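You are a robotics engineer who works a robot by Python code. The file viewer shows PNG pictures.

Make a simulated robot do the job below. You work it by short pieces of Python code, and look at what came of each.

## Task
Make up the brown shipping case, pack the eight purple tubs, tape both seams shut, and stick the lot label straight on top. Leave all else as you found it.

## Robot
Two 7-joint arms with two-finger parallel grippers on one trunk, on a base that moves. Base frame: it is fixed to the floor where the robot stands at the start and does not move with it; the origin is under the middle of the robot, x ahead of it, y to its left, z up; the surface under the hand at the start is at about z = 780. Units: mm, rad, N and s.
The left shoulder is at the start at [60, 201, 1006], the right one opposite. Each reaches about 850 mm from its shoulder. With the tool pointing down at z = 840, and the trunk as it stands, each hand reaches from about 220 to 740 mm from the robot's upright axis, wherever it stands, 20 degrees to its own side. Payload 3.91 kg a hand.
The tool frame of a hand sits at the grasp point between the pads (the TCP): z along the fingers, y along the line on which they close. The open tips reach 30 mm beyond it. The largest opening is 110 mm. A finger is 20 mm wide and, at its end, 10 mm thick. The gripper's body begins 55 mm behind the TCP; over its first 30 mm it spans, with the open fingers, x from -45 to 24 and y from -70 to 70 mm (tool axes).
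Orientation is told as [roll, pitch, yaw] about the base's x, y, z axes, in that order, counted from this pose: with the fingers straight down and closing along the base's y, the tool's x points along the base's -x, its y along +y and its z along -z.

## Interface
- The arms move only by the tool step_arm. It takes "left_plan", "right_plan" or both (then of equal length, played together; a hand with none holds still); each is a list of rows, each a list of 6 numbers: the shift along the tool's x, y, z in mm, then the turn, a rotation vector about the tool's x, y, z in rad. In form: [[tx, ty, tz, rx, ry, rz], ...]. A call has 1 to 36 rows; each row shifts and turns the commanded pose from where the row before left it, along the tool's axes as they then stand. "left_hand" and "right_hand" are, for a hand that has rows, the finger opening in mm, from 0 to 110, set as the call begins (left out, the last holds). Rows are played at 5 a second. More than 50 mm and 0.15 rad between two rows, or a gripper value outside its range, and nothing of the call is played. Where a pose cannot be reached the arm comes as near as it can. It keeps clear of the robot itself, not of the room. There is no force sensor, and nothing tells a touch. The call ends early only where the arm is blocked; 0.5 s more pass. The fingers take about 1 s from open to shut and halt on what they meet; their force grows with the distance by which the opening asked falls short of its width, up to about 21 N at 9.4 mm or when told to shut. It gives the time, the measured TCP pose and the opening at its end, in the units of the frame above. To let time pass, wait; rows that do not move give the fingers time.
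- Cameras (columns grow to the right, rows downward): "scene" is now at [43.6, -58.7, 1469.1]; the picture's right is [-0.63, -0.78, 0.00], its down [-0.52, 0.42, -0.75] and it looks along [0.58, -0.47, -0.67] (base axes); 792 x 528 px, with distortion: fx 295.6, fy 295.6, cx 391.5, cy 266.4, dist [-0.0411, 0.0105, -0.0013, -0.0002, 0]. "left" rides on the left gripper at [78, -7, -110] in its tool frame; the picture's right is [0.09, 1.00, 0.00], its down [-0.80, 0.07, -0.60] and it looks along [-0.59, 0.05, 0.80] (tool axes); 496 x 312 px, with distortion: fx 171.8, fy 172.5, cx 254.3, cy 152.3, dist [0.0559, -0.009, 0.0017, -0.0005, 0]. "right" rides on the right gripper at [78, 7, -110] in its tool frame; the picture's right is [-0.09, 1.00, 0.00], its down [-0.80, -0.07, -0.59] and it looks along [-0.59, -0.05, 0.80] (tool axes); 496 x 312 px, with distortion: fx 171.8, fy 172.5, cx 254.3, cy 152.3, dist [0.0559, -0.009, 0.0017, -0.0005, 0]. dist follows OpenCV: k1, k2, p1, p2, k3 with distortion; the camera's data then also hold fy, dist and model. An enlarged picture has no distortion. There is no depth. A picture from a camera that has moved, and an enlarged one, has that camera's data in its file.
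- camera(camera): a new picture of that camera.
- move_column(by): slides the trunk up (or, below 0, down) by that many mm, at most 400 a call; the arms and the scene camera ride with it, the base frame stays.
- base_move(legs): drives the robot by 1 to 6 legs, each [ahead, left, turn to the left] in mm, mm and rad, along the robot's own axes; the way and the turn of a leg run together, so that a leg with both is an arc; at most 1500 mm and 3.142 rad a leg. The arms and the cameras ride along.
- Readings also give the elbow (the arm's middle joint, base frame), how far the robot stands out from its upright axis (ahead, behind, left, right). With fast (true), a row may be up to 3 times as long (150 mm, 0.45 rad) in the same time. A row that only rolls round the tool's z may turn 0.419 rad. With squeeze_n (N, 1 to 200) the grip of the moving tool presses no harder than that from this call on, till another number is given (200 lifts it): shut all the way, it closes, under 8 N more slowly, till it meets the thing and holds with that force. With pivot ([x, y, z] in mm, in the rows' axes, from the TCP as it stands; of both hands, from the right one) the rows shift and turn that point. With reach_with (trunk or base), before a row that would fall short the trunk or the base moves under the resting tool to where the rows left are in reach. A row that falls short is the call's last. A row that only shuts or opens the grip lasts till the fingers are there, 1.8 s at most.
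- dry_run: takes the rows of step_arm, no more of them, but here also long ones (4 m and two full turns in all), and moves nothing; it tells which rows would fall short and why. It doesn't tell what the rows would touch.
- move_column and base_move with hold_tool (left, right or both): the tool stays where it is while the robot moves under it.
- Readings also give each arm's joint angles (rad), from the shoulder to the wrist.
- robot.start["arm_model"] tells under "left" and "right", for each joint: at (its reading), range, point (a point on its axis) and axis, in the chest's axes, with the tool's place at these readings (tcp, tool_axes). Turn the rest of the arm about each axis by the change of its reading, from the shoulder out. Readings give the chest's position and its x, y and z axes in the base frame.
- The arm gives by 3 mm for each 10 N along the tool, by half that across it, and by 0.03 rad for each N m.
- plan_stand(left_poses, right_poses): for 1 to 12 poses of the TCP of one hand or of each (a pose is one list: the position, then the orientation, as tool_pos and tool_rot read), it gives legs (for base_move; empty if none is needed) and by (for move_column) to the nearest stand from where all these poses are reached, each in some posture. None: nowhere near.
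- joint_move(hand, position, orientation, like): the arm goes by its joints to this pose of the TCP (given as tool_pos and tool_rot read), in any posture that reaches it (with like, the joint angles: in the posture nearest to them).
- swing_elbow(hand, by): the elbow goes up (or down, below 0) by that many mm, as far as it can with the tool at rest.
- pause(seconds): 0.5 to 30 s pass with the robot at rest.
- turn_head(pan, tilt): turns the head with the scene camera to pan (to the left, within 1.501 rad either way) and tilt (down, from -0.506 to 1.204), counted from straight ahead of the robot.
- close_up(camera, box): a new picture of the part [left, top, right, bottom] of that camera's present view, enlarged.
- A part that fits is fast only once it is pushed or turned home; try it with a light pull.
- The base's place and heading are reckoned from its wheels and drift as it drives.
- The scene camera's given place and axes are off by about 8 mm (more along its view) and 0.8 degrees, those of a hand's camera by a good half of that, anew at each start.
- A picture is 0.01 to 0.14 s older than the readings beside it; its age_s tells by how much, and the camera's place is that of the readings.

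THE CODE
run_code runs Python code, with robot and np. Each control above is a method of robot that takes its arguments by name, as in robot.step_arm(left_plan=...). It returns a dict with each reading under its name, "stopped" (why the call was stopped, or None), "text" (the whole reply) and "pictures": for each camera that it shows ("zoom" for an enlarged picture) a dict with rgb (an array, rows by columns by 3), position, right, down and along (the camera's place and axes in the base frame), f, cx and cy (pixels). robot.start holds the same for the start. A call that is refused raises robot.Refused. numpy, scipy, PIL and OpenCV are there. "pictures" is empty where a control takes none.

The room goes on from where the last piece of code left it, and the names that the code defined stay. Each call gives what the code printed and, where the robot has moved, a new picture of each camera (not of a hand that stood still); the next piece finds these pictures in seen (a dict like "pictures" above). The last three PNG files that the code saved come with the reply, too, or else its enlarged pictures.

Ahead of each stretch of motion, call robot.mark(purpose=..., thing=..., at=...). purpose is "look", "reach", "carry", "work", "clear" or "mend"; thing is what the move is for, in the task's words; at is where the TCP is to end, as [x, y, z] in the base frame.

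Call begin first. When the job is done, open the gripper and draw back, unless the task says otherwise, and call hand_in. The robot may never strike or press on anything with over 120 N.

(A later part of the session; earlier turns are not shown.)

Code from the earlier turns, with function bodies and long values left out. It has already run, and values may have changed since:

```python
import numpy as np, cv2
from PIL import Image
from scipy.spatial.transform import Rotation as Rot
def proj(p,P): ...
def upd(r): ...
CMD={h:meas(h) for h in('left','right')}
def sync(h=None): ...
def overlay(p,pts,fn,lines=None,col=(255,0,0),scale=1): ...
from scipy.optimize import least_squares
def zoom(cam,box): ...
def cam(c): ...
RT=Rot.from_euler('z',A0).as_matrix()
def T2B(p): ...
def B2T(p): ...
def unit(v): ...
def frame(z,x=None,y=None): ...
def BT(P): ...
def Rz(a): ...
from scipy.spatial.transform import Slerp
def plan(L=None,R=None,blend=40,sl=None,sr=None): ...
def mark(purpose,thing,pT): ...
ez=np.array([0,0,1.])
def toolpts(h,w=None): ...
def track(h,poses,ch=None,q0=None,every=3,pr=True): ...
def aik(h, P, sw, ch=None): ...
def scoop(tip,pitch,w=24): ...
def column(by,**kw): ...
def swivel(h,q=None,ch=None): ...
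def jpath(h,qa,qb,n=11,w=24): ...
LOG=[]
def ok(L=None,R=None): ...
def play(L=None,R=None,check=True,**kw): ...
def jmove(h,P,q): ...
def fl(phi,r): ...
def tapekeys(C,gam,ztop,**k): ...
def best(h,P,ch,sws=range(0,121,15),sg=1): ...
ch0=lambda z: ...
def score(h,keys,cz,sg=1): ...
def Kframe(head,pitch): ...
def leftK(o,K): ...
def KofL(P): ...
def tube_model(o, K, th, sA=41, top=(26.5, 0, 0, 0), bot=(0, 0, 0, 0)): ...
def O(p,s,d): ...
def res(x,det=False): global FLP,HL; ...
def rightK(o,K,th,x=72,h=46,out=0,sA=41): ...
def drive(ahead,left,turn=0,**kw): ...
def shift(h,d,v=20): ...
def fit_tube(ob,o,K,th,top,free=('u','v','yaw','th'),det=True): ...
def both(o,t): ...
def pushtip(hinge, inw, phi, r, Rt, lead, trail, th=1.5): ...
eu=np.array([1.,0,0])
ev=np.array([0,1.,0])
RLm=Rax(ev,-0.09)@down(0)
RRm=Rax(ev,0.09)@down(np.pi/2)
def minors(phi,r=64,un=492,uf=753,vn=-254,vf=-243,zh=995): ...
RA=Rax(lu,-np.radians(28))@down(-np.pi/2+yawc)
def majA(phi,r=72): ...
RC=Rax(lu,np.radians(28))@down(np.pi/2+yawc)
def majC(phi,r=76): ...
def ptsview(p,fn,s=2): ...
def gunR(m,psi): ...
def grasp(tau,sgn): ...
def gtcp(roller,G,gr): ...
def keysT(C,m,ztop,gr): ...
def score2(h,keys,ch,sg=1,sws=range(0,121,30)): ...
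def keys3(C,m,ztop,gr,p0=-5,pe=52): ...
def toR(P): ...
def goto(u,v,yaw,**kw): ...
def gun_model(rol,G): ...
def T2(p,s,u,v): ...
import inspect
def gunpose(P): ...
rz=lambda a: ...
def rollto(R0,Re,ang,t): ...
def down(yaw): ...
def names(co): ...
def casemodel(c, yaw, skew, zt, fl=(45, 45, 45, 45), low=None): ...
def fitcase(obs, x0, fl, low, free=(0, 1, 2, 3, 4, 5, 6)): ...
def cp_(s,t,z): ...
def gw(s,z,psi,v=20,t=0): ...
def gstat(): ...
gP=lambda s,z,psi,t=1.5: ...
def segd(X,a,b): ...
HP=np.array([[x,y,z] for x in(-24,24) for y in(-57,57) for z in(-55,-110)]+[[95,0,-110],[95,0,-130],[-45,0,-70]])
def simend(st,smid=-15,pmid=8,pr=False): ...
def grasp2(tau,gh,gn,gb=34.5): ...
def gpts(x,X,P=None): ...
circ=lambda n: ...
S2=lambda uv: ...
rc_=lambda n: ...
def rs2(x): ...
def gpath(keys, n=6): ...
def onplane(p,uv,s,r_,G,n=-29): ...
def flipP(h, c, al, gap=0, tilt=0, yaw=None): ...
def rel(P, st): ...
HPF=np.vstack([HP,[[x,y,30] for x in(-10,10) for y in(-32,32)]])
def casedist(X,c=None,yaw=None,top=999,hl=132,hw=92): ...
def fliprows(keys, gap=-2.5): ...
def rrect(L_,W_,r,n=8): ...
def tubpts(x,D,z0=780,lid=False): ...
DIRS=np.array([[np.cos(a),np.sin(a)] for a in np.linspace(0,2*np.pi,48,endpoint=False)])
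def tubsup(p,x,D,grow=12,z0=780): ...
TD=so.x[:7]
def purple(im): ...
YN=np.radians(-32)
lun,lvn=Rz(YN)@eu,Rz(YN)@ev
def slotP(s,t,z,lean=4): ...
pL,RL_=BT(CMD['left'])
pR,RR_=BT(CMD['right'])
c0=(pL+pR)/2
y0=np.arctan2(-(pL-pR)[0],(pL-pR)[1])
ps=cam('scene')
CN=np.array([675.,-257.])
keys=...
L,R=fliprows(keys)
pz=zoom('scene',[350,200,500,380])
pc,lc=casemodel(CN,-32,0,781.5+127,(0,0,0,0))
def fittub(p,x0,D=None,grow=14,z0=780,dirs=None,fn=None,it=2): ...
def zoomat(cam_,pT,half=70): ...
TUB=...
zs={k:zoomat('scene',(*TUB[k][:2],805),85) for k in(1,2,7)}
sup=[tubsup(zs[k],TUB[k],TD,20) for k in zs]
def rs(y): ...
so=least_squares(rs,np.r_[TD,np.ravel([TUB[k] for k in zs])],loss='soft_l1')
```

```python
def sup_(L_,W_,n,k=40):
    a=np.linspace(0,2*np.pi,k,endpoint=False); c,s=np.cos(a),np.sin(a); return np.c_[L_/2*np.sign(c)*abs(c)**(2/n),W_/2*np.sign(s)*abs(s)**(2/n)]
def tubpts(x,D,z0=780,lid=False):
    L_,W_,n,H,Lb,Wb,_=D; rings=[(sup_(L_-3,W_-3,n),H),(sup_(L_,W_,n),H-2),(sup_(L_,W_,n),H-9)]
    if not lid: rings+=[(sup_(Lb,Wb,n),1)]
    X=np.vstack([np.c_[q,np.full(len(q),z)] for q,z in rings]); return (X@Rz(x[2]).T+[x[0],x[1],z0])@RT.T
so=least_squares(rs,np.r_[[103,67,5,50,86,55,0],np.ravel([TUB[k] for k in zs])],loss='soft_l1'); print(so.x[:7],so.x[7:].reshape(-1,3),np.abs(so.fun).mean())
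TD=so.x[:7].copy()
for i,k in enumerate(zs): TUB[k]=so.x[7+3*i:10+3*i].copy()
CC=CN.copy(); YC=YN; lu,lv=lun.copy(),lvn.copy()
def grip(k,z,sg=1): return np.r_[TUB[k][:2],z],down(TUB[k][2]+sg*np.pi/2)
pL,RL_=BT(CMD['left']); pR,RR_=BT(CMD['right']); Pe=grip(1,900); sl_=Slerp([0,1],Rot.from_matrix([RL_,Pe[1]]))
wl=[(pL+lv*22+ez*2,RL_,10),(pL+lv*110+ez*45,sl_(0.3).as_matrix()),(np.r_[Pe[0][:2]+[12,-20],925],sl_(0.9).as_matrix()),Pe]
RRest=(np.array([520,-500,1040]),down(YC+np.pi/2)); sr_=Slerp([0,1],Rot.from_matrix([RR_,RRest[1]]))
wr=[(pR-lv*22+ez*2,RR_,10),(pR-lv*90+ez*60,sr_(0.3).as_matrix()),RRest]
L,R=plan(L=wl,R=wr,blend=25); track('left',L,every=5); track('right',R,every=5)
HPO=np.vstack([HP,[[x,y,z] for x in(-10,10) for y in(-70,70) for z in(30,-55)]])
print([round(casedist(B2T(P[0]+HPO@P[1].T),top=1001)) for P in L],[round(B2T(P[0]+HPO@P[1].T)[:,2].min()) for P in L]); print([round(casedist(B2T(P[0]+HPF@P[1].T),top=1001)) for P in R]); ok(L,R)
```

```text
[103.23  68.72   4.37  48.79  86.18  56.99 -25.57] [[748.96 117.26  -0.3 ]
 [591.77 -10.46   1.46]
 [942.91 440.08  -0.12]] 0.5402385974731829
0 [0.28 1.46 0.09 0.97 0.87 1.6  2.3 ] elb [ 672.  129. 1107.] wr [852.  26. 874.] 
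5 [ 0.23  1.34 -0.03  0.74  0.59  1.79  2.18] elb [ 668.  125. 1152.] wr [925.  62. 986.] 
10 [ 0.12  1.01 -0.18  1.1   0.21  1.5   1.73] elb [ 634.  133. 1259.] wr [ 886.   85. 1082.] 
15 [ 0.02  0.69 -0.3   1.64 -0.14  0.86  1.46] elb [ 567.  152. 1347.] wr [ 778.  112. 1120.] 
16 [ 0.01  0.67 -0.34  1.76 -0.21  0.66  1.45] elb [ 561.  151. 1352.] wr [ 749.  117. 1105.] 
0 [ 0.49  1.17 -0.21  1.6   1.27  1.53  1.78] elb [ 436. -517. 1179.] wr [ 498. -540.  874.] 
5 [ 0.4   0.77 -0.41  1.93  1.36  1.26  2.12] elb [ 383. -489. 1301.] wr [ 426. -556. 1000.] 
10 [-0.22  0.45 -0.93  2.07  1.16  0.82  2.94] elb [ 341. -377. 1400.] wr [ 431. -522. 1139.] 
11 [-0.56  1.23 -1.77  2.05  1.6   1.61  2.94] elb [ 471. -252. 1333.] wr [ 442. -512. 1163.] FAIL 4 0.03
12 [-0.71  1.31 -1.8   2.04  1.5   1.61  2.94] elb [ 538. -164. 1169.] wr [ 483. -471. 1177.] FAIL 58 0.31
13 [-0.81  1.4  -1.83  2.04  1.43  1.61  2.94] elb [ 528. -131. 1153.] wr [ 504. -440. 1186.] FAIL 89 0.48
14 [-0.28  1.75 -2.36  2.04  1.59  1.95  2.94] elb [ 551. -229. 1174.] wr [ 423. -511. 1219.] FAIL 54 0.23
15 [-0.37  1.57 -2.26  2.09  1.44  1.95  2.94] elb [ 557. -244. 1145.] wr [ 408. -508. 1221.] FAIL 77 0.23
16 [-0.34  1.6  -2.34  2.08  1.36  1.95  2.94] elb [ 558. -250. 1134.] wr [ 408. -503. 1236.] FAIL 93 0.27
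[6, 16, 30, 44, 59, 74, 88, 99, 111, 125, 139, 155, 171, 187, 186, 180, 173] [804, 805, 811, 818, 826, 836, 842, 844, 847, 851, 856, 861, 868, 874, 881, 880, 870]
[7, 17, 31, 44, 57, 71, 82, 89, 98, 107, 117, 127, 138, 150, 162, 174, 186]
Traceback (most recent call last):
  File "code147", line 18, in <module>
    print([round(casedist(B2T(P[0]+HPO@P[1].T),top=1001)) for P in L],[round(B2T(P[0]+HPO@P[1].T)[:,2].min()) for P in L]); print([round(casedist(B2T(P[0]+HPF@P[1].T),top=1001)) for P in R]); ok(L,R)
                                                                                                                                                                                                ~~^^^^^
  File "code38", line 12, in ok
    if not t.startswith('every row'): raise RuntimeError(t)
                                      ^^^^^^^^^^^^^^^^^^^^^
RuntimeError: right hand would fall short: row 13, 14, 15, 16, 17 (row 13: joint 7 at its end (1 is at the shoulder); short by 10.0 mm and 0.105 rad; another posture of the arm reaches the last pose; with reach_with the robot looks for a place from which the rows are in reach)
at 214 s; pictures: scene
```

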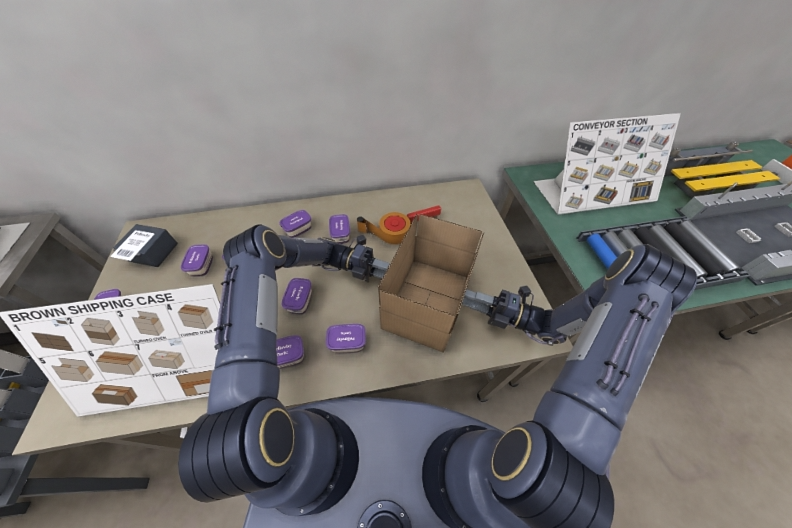

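```python
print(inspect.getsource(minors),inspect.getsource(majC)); print(RRm,RLm,RA,RC,sep='\n')
for i,(h_,q0_,ch_,P_,q1_) in enumerate(LOG[:40]):
    p_,Rm=BT(P_[-1]); print(i,h_,len(P_),p_.round(),Rm[:,2],Rm[:,0],np.round(q1_,1))
```

```text
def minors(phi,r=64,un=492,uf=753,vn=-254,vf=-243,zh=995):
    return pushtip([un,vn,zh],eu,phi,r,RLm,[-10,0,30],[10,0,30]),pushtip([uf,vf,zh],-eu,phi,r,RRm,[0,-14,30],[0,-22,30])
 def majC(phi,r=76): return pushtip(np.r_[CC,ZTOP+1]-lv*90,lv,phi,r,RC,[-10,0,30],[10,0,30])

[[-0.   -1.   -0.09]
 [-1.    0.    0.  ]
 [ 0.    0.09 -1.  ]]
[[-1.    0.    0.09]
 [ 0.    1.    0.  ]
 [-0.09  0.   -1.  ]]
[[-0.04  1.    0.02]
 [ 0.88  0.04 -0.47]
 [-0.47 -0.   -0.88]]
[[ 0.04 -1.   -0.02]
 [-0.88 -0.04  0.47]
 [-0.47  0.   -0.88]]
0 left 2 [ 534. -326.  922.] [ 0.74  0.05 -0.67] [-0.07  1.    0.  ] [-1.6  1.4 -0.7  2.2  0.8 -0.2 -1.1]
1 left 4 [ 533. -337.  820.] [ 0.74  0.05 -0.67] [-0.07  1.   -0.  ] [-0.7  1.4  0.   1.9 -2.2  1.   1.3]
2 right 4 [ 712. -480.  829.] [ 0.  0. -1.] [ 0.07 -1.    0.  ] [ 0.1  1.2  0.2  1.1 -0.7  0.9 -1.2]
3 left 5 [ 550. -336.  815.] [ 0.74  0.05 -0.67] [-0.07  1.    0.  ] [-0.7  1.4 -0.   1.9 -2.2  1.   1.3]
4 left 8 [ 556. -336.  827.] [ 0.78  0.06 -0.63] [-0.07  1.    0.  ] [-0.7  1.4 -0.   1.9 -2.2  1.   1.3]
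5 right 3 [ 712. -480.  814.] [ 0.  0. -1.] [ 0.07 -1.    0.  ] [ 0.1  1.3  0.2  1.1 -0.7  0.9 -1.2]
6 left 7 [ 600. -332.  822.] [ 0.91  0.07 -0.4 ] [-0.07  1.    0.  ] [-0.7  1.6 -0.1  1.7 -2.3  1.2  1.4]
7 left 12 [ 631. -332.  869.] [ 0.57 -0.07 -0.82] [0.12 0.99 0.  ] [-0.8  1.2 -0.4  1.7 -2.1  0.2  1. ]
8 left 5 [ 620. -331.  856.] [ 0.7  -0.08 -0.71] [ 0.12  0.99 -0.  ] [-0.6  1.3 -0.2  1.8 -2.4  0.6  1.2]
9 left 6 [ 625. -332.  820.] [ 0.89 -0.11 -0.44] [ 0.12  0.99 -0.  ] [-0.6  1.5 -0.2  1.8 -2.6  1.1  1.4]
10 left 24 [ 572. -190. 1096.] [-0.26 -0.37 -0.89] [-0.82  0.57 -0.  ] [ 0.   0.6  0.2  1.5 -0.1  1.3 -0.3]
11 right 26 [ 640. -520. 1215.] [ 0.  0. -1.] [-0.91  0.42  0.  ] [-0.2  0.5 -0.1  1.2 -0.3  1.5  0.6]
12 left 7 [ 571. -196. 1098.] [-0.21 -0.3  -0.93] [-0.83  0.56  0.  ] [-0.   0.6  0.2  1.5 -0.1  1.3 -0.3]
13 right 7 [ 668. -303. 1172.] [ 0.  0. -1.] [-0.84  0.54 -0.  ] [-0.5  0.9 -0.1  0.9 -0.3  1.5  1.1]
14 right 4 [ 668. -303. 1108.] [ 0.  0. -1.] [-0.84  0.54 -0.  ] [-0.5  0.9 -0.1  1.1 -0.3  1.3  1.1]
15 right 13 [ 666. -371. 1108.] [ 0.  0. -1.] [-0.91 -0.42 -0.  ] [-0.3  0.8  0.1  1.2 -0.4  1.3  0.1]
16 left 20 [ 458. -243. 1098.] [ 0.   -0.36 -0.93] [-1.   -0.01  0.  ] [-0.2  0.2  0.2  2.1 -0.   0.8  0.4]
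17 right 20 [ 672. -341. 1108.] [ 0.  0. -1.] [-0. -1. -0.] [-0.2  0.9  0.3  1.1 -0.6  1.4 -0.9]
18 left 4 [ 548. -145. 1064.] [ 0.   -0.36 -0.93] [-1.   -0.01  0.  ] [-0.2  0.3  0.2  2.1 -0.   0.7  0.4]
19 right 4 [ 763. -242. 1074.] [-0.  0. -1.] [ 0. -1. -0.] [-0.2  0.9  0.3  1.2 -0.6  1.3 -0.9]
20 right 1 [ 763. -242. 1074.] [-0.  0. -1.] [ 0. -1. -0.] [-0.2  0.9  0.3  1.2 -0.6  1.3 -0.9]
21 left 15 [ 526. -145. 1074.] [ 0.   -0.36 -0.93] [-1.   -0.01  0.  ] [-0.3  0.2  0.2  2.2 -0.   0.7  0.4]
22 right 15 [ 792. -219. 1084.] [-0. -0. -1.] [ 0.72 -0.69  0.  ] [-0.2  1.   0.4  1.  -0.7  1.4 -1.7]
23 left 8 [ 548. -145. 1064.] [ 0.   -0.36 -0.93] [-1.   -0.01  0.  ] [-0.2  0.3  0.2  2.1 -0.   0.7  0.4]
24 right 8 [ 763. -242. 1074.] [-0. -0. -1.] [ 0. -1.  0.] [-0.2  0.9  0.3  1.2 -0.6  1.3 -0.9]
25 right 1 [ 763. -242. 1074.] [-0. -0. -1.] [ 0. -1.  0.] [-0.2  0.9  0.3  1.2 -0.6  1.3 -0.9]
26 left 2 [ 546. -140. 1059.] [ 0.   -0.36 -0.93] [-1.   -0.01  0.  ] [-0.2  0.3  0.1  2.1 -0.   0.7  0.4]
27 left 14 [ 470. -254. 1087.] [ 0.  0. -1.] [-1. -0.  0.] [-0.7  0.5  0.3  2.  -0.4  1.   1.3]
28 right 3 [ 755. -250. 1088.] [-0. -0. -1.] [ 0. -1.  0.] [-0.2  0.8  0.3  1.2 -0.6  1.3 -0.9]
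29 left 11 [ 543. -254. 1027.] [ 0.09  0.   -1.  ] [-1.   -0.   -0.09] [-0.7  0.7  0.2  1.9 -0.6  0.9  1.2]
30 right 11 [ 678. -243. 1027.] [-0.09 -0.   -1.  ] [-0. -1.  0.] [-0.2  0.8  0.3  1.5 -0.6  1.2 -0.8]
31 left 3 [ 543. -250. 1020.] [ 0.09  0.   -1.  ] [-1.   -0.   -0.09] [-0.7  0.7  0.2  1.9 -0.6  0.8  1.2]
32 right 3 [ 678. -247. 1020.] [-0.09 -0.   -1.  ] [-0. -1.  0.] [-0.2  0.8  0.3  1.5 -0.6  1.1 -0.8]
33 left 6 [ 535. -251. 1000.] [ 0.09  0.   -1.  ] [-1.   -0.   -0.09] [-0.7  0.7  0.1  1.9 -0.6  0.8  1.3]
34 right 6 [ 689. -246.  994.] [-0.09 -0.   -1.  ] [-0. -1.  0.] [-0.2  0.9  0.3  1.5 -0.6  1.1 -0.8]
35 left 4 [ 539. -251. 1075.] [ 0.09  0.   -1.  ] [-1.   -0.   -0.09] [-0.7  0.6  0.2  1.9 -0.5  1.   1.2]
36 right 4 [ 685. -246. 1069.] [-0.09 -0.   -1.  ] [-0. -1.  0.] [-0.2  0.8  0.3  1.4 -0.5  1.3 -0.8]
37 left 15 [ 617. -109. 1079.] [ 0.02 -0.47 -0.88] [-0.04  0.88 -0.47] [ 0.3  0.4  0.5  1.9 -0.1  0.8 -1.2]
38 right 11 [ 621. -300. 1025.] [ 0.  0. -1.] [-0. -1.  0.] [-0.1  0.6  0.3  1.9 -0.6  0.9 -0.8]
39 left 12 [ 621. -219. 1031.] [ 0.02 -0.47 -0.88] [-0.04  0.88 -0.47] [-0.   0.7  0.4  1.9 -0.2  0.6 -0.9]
at 214 s; pictures: none, as the robot has not moved
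```

```python
RRest=(np.array([520,-520,1030]),down(YC-np.pi/2+0.3)); sr_=Slerp([0,1],Rot.from_matrix([RR_,RRest[1]]))
wr=[(pR-lv*22+ez*2,RR_,10),(pR-lv*100+ez*50,sr_(0.3).as_matrix()),RRest]
L,R=plan(L=wl,R=wr,blend=25); track('right',R,every=5); print([round(casedist(B2T(P[0]+HPF@P[1].T),top=1001)) for P in R])
mark('clear','the case',BT(L[2])[0]); play(L[:3],R[:3],quiet=True)
mark('reach','purple tub',Pe[0]); play(L[3:],R[3:],lw=110)
sync('left')
def handfit(k,fn='l.png'):
    p=zoomat('left',(*TUB[k][:2],815),75); x,e=fittub(p,TUB[k],grow=25); print('hand cam',x,e,'shift',x-TUB[k])
    X=np.vstack([tubpts(x,TD),toolpts('left')]); overlay(p,X,fn,scale=2); return x
x_=handfit(1)
```

```text
0 [ 0.49  1.17 -0.21  1.6   1.27  1.53  1.78] elb [ 436. -516. 1179.] wr [ 498. -540.  874.] 
5 [ 0.41  0.97 -0.36  1.49  0.91  1.59  1.68] elb [ 421. -501. 1244.] wr [ 517. -617.  971.] 
10 [ 0.22  0.75 -0.46  1.48  0.52  1.47  1.48] elb [ 402. -455. 1319.] wr [ 549. -618. 1098.] 
15 [-0.03  0.5  -0.55  1.62  0.12  1.19  1.3 ] elb [ 351. -404. 1384.] wr [ 545. -562. 1198.] 
18 [-0.19  0.34 -0.6   1.77 -0.17  0.97  1.26] elb [ 302. -382. 1411.] wr [ 520. -520. 1235.] 
[7, 16, 31, 44, 58, 73, 87, 97, 105, 114, 123, 133, 144, 155, 166, 173, 180, 183, 185]
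left T [751.3 117.5 899.1] z [ 0.   -0.01 -1.  ] x [-0.3  -0.95  0.  ] w 109.8 | err [ 2.3  0.3 -0.9] [-0.006, -0.002, -0.003] 
   q [0.01, 0.674, -0.339, 1.752, -0.202, 0.654, 1.433] elb [ 562.  153. 1350.]
right T [ 518.2 -518.  1030.8] z [ 0. -0. -1.] x [ 0.26  0.97 -0.  ] w 29.6 | err [-1.8  2.   0.8] [-0.003, -0.001, 0.0] 
   q [-0.201, 0.325, -0.602, 1.777, -0.175, 0.969, 1.272] elb [ 300. -384. 1412.]
t 220.1 stopped None chest [ 221.01  -55.97 1103.6 ]
hand cam [749.71 118.95  -0.3 ] 1.756101227507594 shift [0.75 1.69 0.  ]
at 220 s; pictures: scene, right, left, l.png
```

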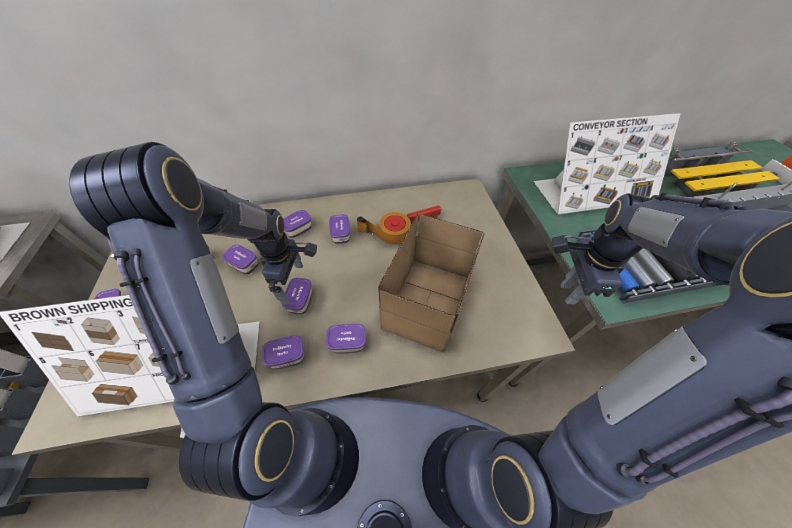

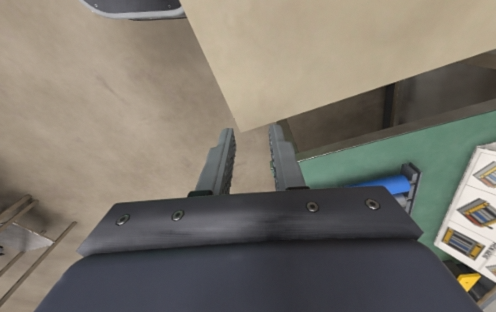

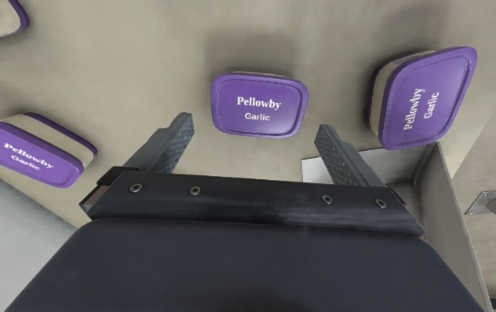

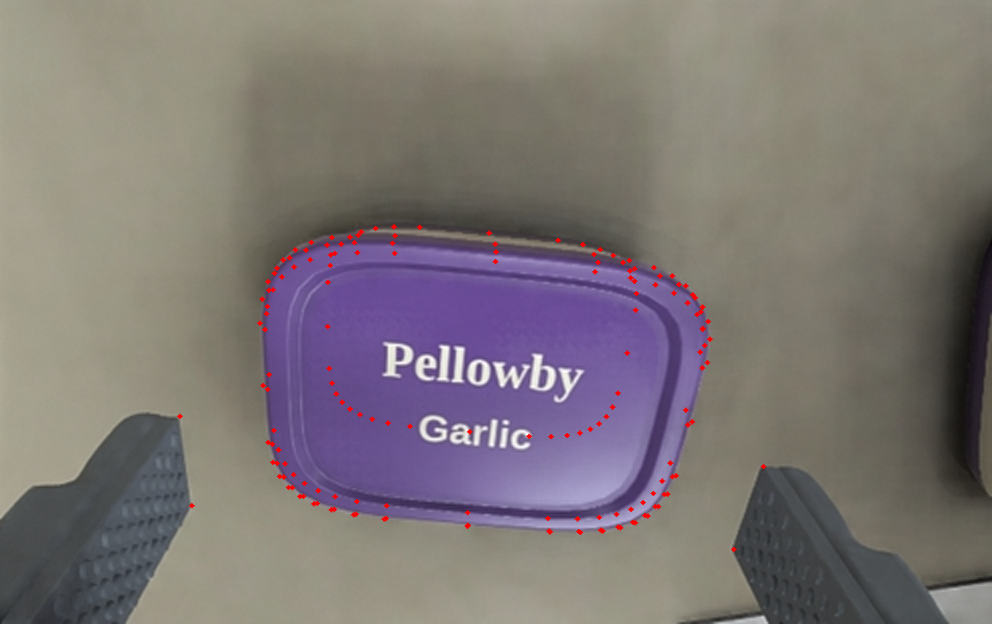

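```python
pz=zoom('scene',[365,205,495,360]); Image.fromarray(pz['rgb']).resize((1584,1048),Image.BICUBIC).save('a.png')
TUB[1]=x_
L,R=plan(L=[(*grip(1,868),16),(*grip(1,842),9)],blend=1)
mark('reach','purple tub',BT(L[-1])[0]); play(L,quiet=True); play([CMD['left']],lw=0)
pg=cam('left'); overlay(pg,tubpts(TUB[1],TD),'l.png',scale=2);
```

```text
left T [750.8 117.9 842. ] z [ 0.  0. -1.] x [-0.3  -0.95 -0.  ] w 105.6 | err [ 1.1 -1.   0. ] [0.004, -0.0, -0.004] 
   q [0.054, 0.813, -0.34, 1.742, -0.192, 0.522, 1.428] elb [ 595.  141. 1317.]
t 222.7 stopped None chest [ 221.01  -55.97 1103.6 ]
at 223 s; pictures: scene, left, a.png, l.png
```

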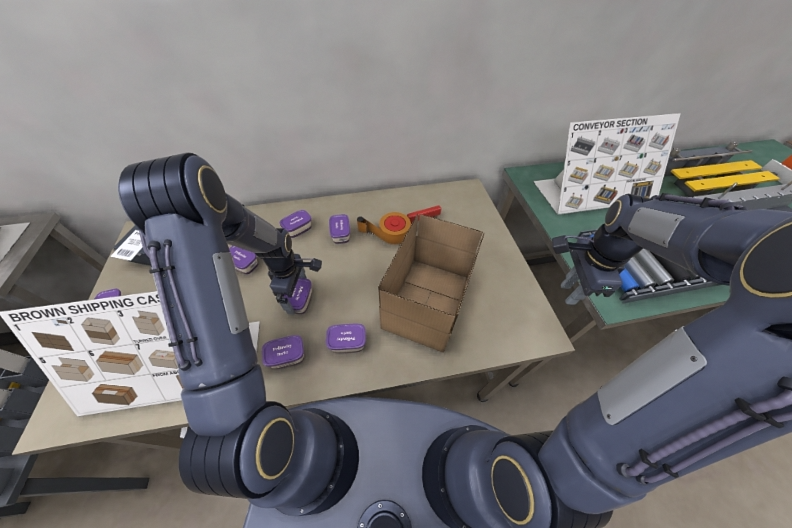

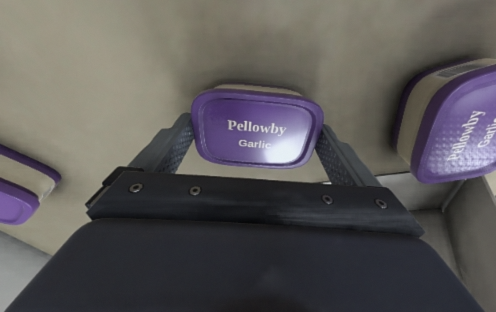

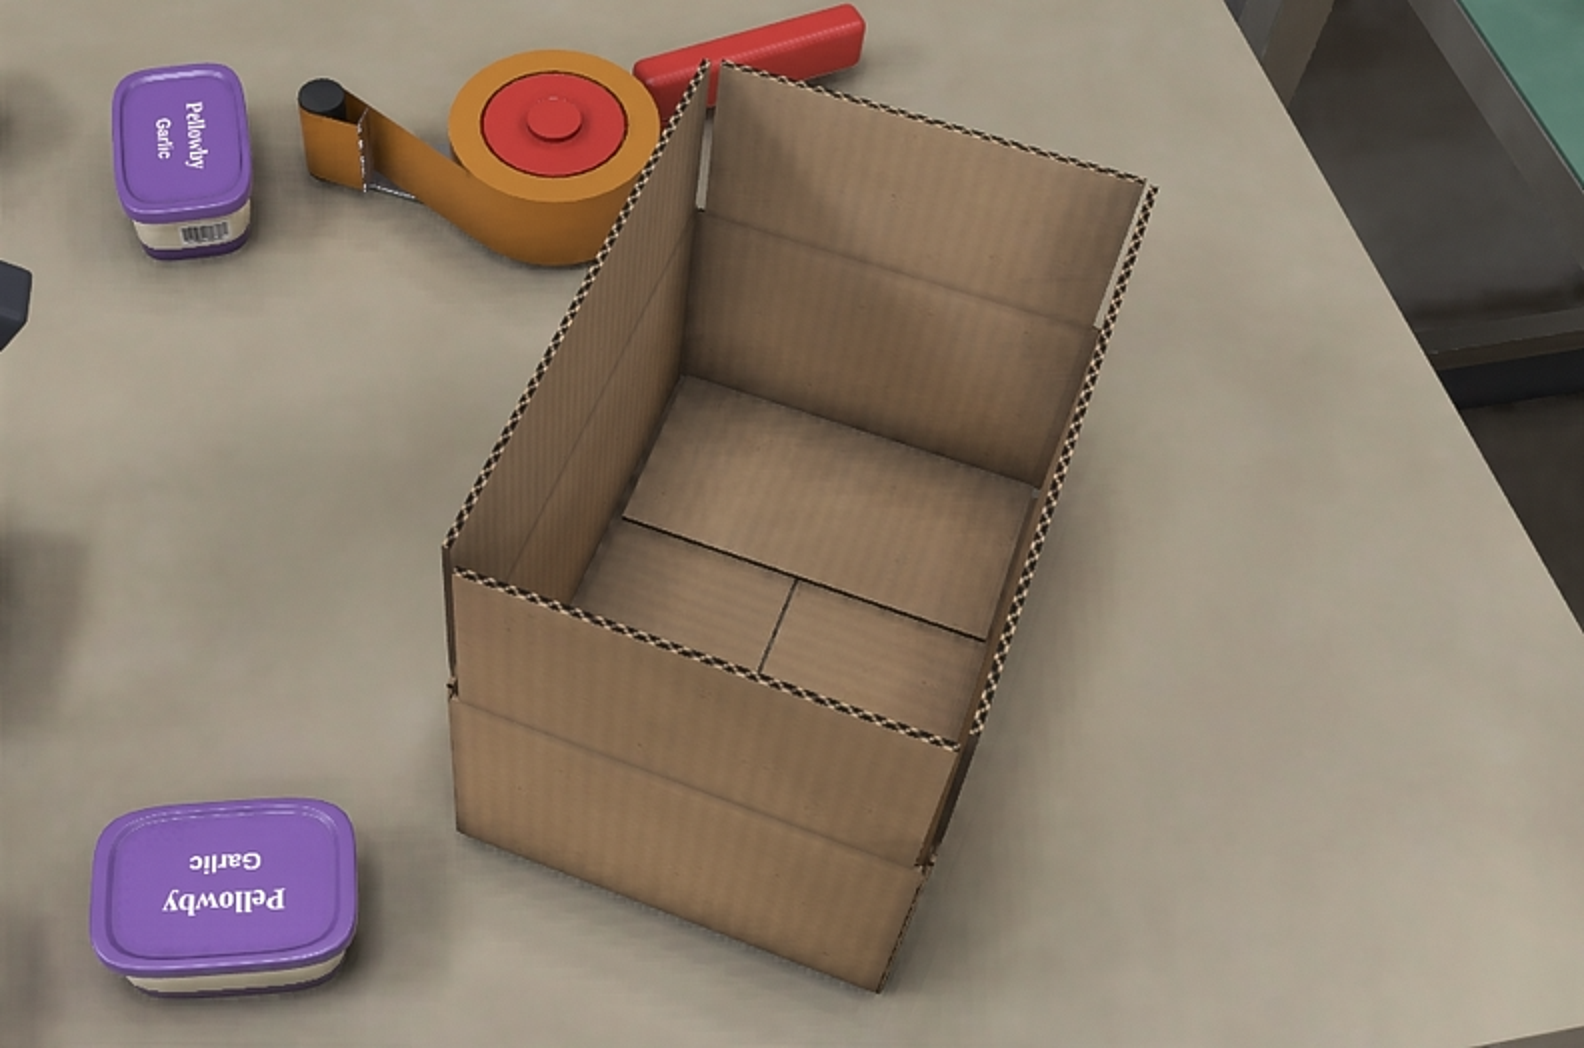

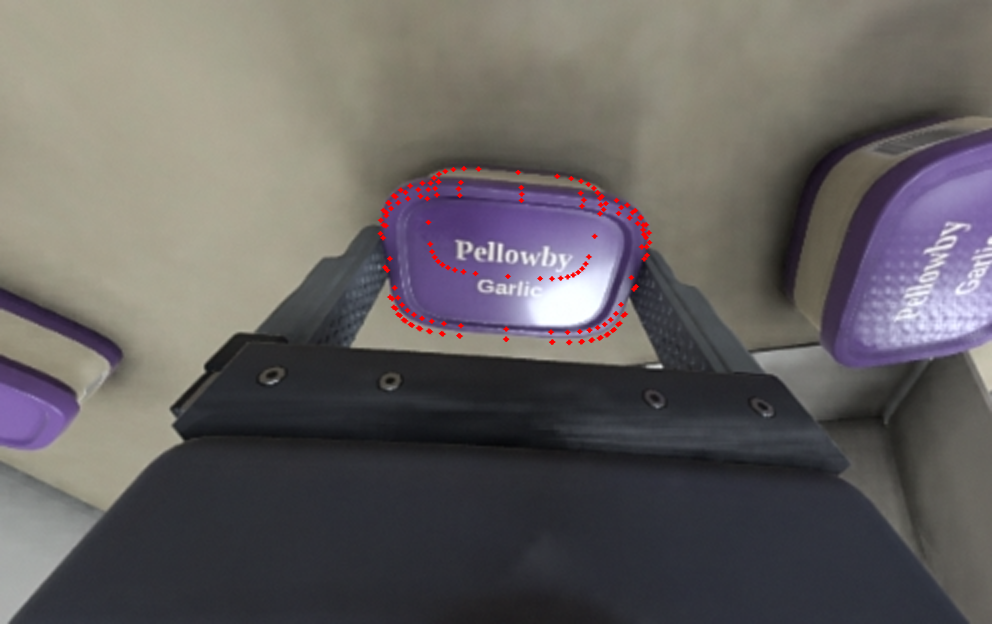

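```python
OI=dict(An=7,Af=6,Bl=15,Br=14,Cf=23,Cn=22,Dl=30,Dr=31,nl=0,fl=1,fr=16,nr=17,bnl=3,bnr=18,bfl=2,bfr=19)
def fitopen(obs,x0=None,fix=()):
    # x: u,v,yaw,skew,zt,4 flap angles
    x0=np.array([*CC,np.degrees(YC),0.7,908.5,0,0,0,0] if x0 is None else x0,float); fr=[i for i in range(9) if i not in fix]
    def mk(y): x=x0.copy(); x[fr]=y; return x,casemodel(x[:2],x[2],x[3],x[4],x[5:9])
    def rs(y):
        x,(P,_)=mk(y); return np.r_[np.concatenate([proj(p,P[OI[k]])[0]-((np.array(uv)+.5)/s-.5) for p,s,k,uv in obs]),(x[5:9]-x0[5:9])*0.1]
    so=least_squares(rs,x0[fr],loss='soft_l1'); x,m=mk(so.x); print(so.fun[:-4].reshape(-1,2).round(1).tolist()); print(x.round(1)); return x,m
ob=dict(Af=(707,62),An=(447,545),Bl=(723,63),Br=(1145,182),Cf=(1156,187),Cn=(976,735),Dl=(455,571),Dr=(959,746),fl=(698,210),fr=(1101,329),nl=(451,688),nr=(930,865),bnl=(459,828),bnr=(880,989))
XO,(pc,lc)=fitopen([(pz,2,k,uv) for k,uv in ob.items()]); overlay(pz,pc,'a.png',lc,scale=2);
```

```text
[[0.2, -0.5], [-0.4, 1.7], [-0.1, 0.0], [0.3, 0.0], [-0.3, 0.1], [0.4, -0.4], [0.1, -0.6], [-0.2, 0.5], [0.4, -1.0], [-0.1, -0.4], [1.8, 0.5], [-2.5, -1.8], [2.0, 2.4], [-3.3, 0.6]]
[ 676.3 -256.4  -33.7    1.   905.6   -1.2   -0.5   -0.3   -0.8]
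at 223 s; pictures: a.png
```

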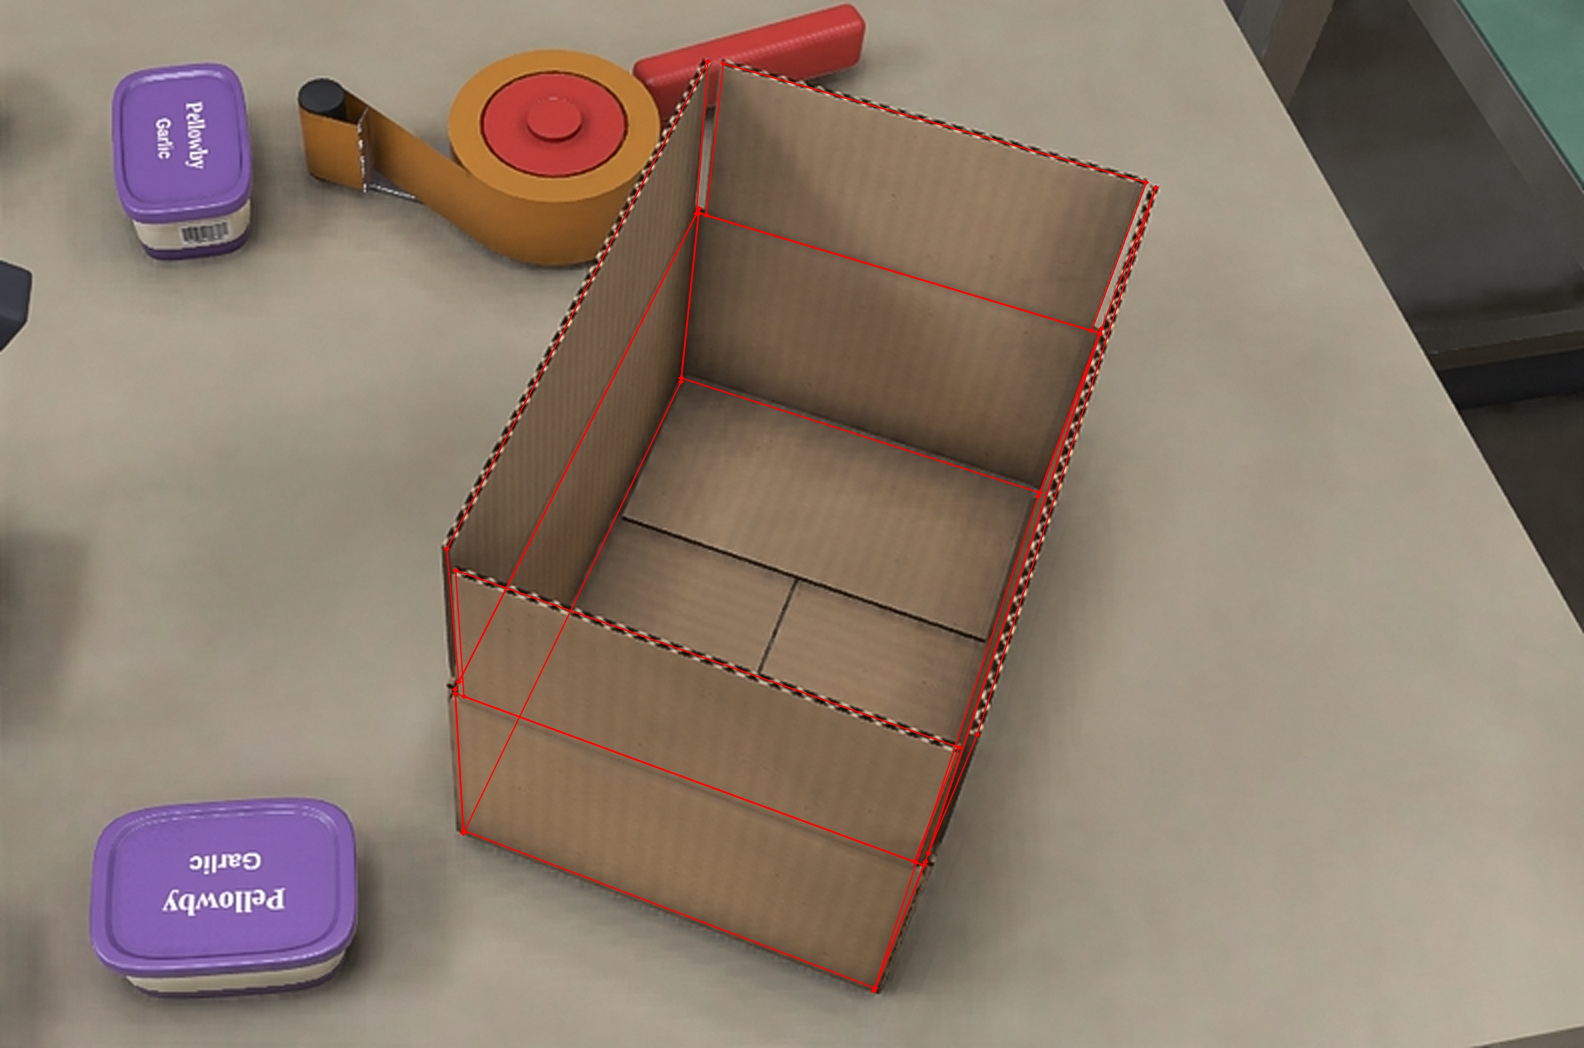

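```python
def setcase(c,yaw_deg):
    global CC,YC,lu,lv
    CC=np.array(c,float); YC=np.radians(yaw_deg); lu=Rz(YC)@eu; lv=Rz(YC)@ev
setcase((677,-255),-33.7)
RLs={'right':lambda:down(YC+np.pi/2),'left':lambda:down(YC-np.pi/2),'near':lambda:down(YC),'far':lambda:down(YC+np.pi)}
def tubclear(L,w=(53,35)):
    X=np.array([[x,y,z] for x in(-w[1],0,w[1]) for y in(-w[0],0,w[0]) for z in(62,13)]); return [round(casedist(B2T(P[0]+X@P[1].T),top=1001)) for P in L]
p_,Rc=BT(CMD['left']); Rs_=RLs['right']()
wl=[(p_+[0,0,30],Rc,18),(p_+[0,-40,190],Rc),(cp_(50,125,1082),Rs_),(cp_(50,36,1078),Rs_),(cp_(50,36,1040),Rs_,25)]
L,R=plan(L=wl,blend=60); print(tubclear(L)); track('left',L,every=5)
mark('carry','purple tub',cp_(58,38,848)); play(L)
pl=cam('left'); pc,lc=casemodel(CC,np.degrees(YC),1,908,(-1,0,0,-1)); overlay(pl,pc,'l.png',lc,scale=3);
```

```text
[218, 215, 206, 196, 182, 158, 129, 100, 72, 44, 20, 17, 16, 0, 0]
0 [ 0.04  0.77 -0.34  1.75 -0.19  0.56  1.43] elb [ 585.  145. 1328.] wr [ 750.  119. 1064.] 
5 [-0.26  0.5  -0.35  1.62 -0.22  1.04  1.58] elb [ 501.  140. 1397.] wr [ 754.   50. 1238.] 
10 [-0.47  0.85 -0.21  1.08 -0.18  1.34  1.66] elb [ 542.   30. 1353.] wr [ 783. -155. 1282.] 
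14 [-0.6   1.01 -0.18  1.   -0.16  1.3   1.81] elb [ 535.  -31. 1327.] wr [ 739. -253. 1245.] 
left T [ 738.8 -253.3 1038.2] z [-0. -0. -1.] x [-0.56 -0.83  0.  ] w 105.6 | err [ 0.2 -0.5 -1.8] [-0.001, 0.002, -0.001] 
   q [-0.602, 1.007, -0.182, 1.016, -0.161, 1.297, 1.812] elb [ 536.  -30. 1328.]
t 226.9 stopped None chest [ 220.18  -55.58 1104.9 ]
at 227 s; pictures: scene, left, l.png
```

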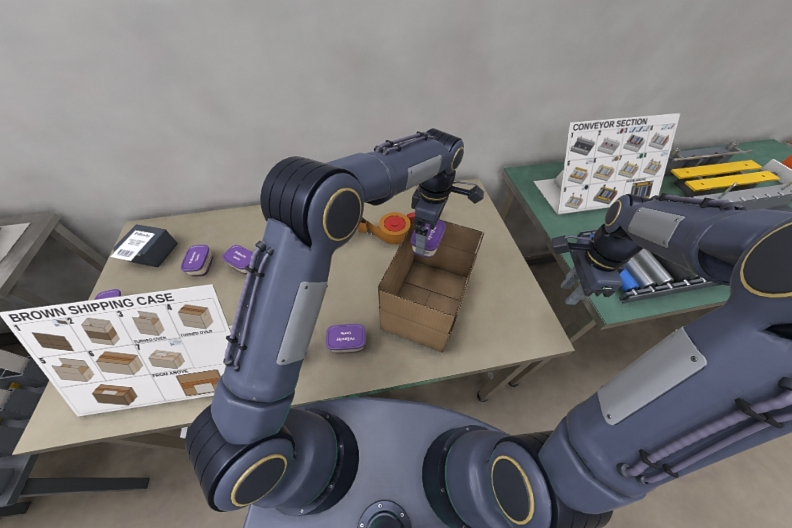

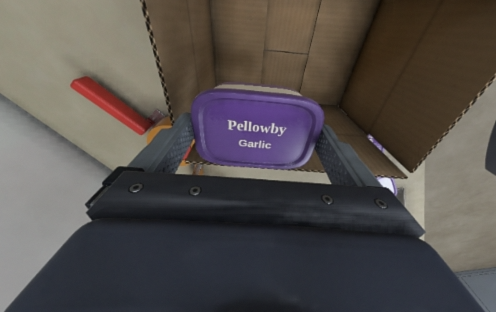

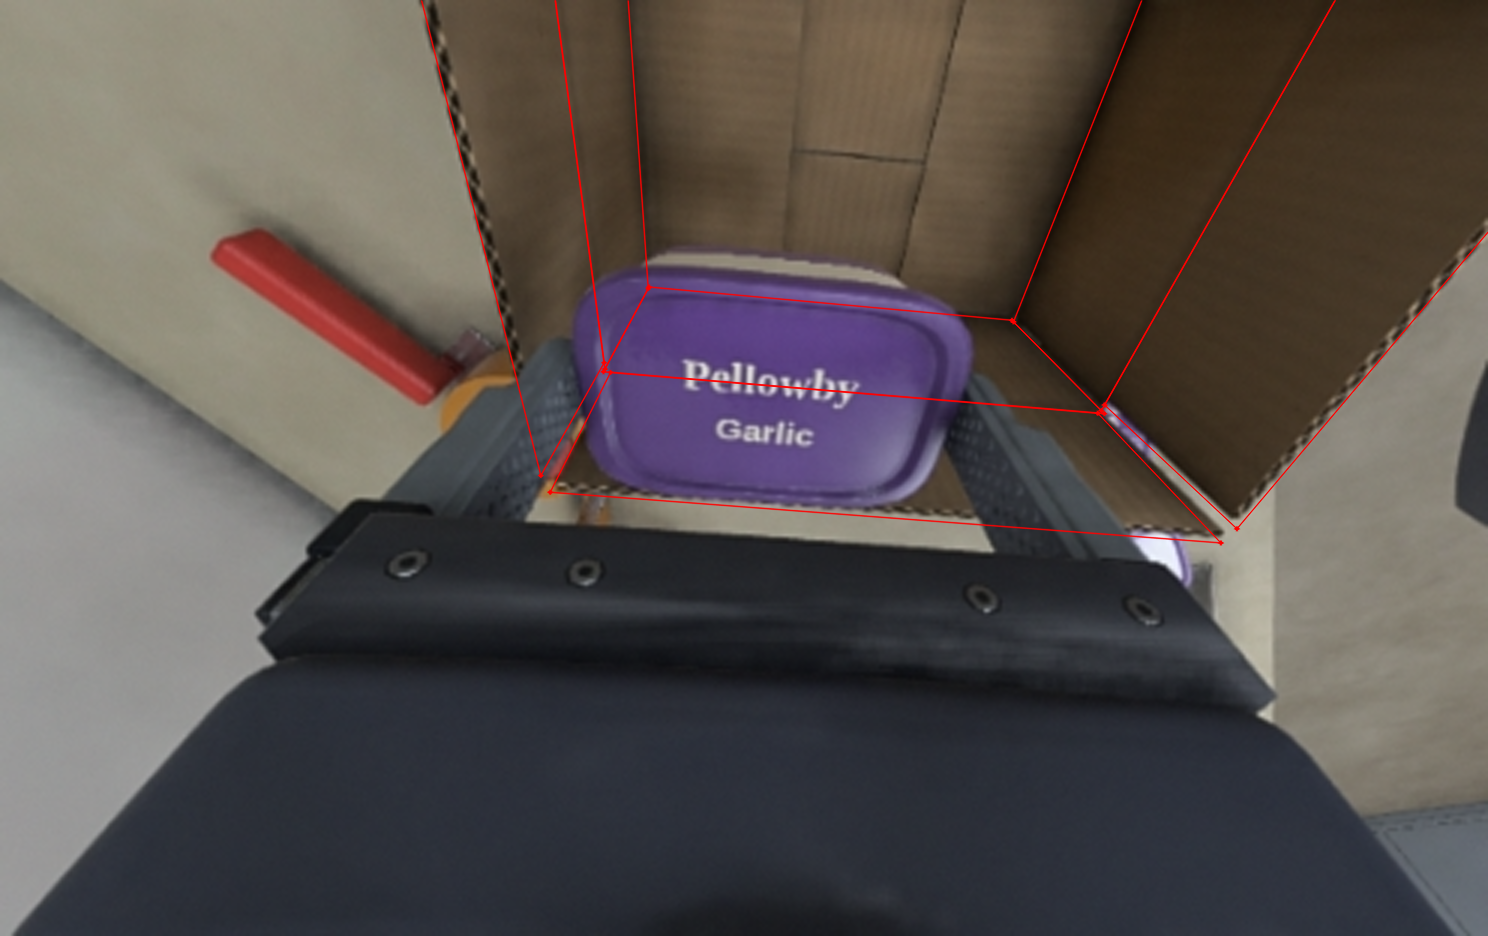

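```python
L,R=plan(L=[(cp_(51,36,880),Rs_,35),(cp_(57.5,36,856),Rs_,12),(cp_(57.5,36,847),Rs_,5)],blend=10)
play(L); pl=cam('left'); Image.fromarray(np.hstack([pg['rgb'],pl['rgb']])).resize((1984,624),Image.BICUBIC).save('l.png')
```

```text
left T [ 743.2 -256.9  849.3] z [-0. -0. -1.] x [-0.56 -0.83  0.  ] w 105.6 | err [-1.6  0.1  2.3] [-0.002, 0.001, -0.001] 
   q [-0.503, 1.302, -0.182, 1.072, -0.176, 0.93, 1.822] elb [ 576.  -70. 1237.]
t 229.1 stopped None chest [ 221.05  -55.34 1103.2 ]
at 229 s; pictures: scene, left, l.png
```

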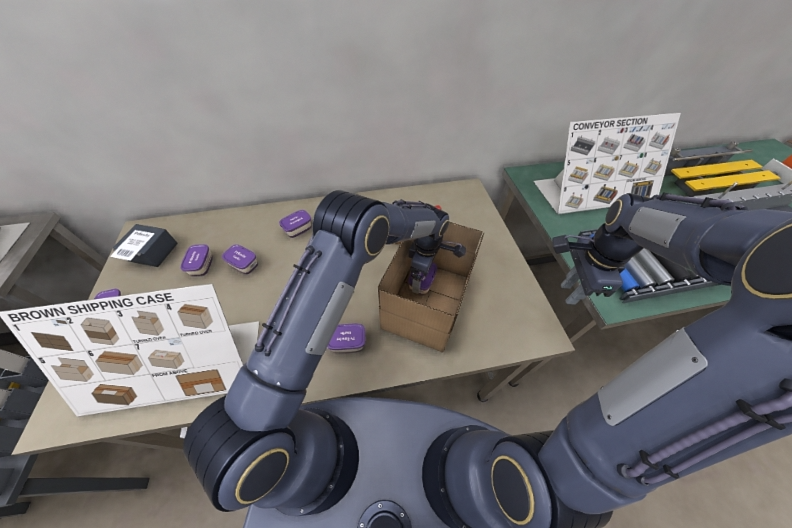

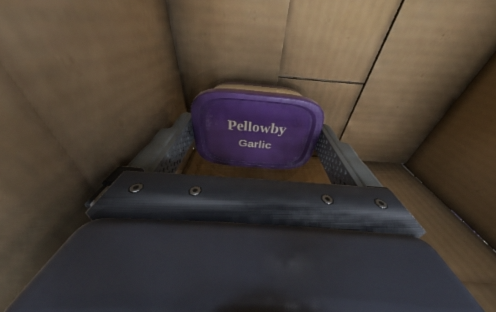

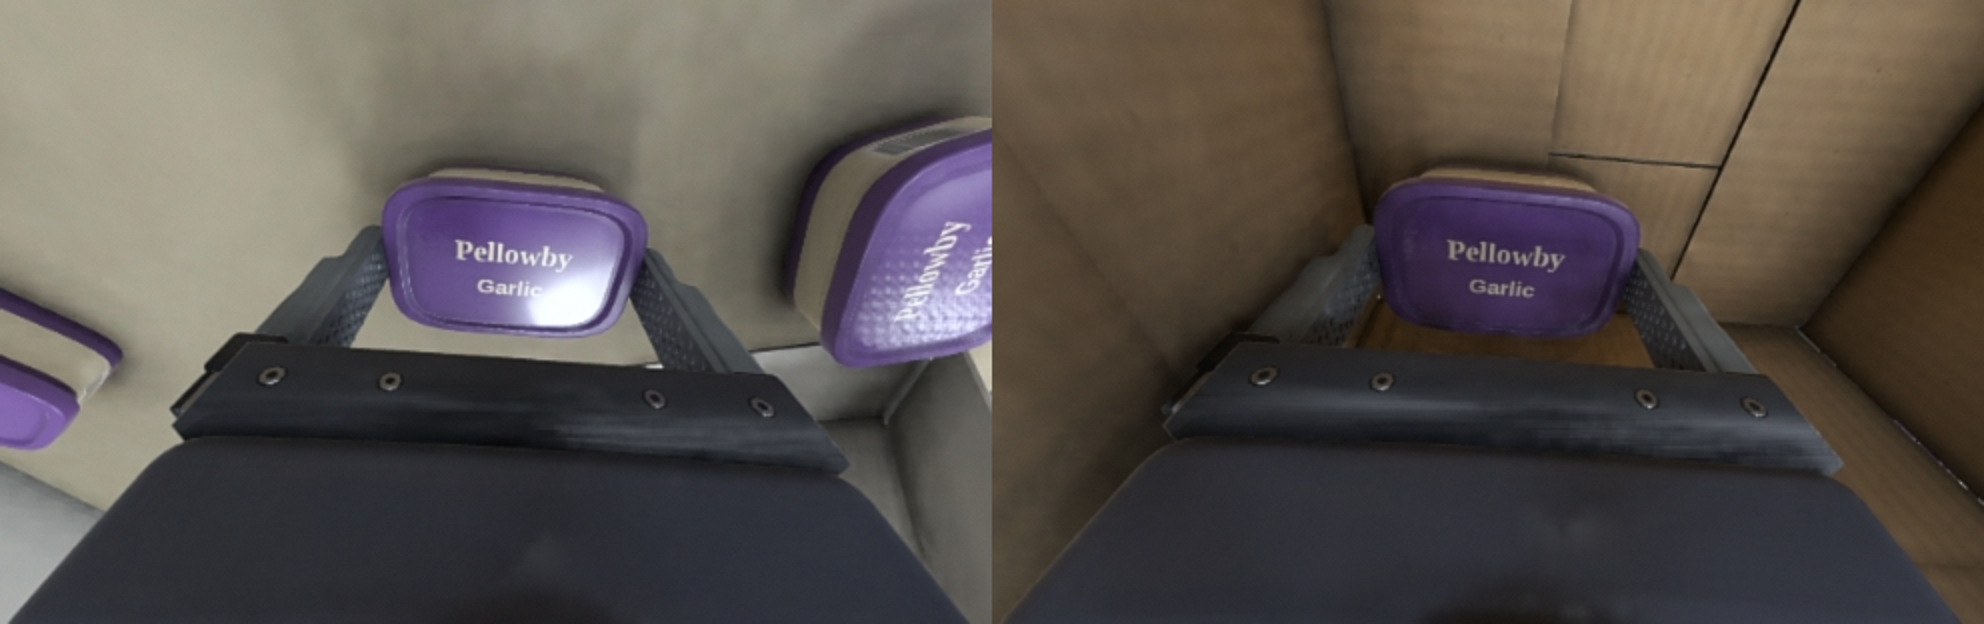

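```python
def tpose(c,d,lean,z):
    d=unit(np.r_[d[:2],0]); l_=np.radians(lean); Rm=frame(-ez*np.cos(l_)+d*np.sin(l_),x=d); return np.r_[c[:2],z]-Rm[:,2]*18,Rm
def tdir(k,kind,toward):
    d=Rz(TUB[k][2]+(np.pi/2 if kind=='L' else 0))@eu; return d*np.sign(d@np.array(toward,float))
def slot(s,t,d,lean,z): return tpose(cp_(s,t,0),d,lean,z)
HPG=lambda w:np.vstack([HP,[[x,y*(w/2+15),z] for x in(-10,10) for y in(-1,1) for z in(8,-55)],[[x,y*(w/2+10),30] for x in(-10,10) for y in(-1,1)],[[-45,y,z] for y in(-20,20) for z in(-55,-100)]])
def flapclear(L,w,held=None,top=998):
    # least distance of hand (and held tub) points from the case's walls and upright flaps
    out=[]
    for P in L:
        X=B2T(P[0]+HPG(w)@P[1].T)
        if held is not None: X=np.vstack([X,B2T(P[0]+held@P[1].T)])
        Y=(X-np.r_[CC,0])@Rz(YC); a,b=abs(Y[:,0])-130.5,abs(Y[:,1])-90; d=np.where((a<0)&(b<0),-np.maximum(a,b),np.hypot(np.maximum(a,0),np.maximum(b,0)))
        out.append(round(np.hypot(d,np.maximum(Y[:,2]-top,0)).min()-1.5))
    return out
def heldpts(k,Pg):
    X=B2T(tubpts(TUB[k],TD)); return (X-Pg[0])@Pg[1]
PLACED=[('a',57.5,36,0)]
mark('clear','purple tub',cp_(50,36,1050)); play([CMD['left']],lw=110,quiet=True)
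d2=tdir(2,'W',-ev); Pg=tpose(TUB[2],d2,25,824)
wl=[(cp_(57,36,875),Rs_,12),(cp_(50,38,940),Rs_,35),(cp_(45,45,1050),Rs_),(cp_(-10,170,1050),Rs_),tpose(TUB[2]+[0,25,0],d2,22,940),(*tpose(TUB[2],d2,25,862),35)]
L,R=plan(L=wl,blend=50); print(flapclear(L,110)); track('left',L,every=4); ok(L)
```

```text
[2, 2, 4, 6, 10, 14, 21, 21, 46, 63, 60, 68, 91, 98, 100, 92, 73]
0 [-0.51  1.29 -0.18  1.06 -0.17  0.95  1.82] elb [ 574.  -68. 1244.] wr [ 745. -257. 1063.] 
4 [-0.56  1.09 -0.18  1.1  -0.17  1.13  1.82] elb [ 550.  -40. 1306.] wr [ 740. -249. 1174.] 
8 [-0.47  0.77 -0.21  1.3  -0.2   1.2   1.66] elb [ 530.   47. 1367.] wr [ 756. -136. 1254.] 
12 [-0.27  0.41 -0.22  2.   -0.01  0.72  1.65] elb [ 480.  156. 1406.] wr [ 660.   28. 1187.] 
16 [0.2  0.61 0.02 2.27 0.37 0.22 1.19] elb [ 552.  195. 1351.] wr [ 602.   83. 1064.]
at 230 s; pictures: scene, left
```

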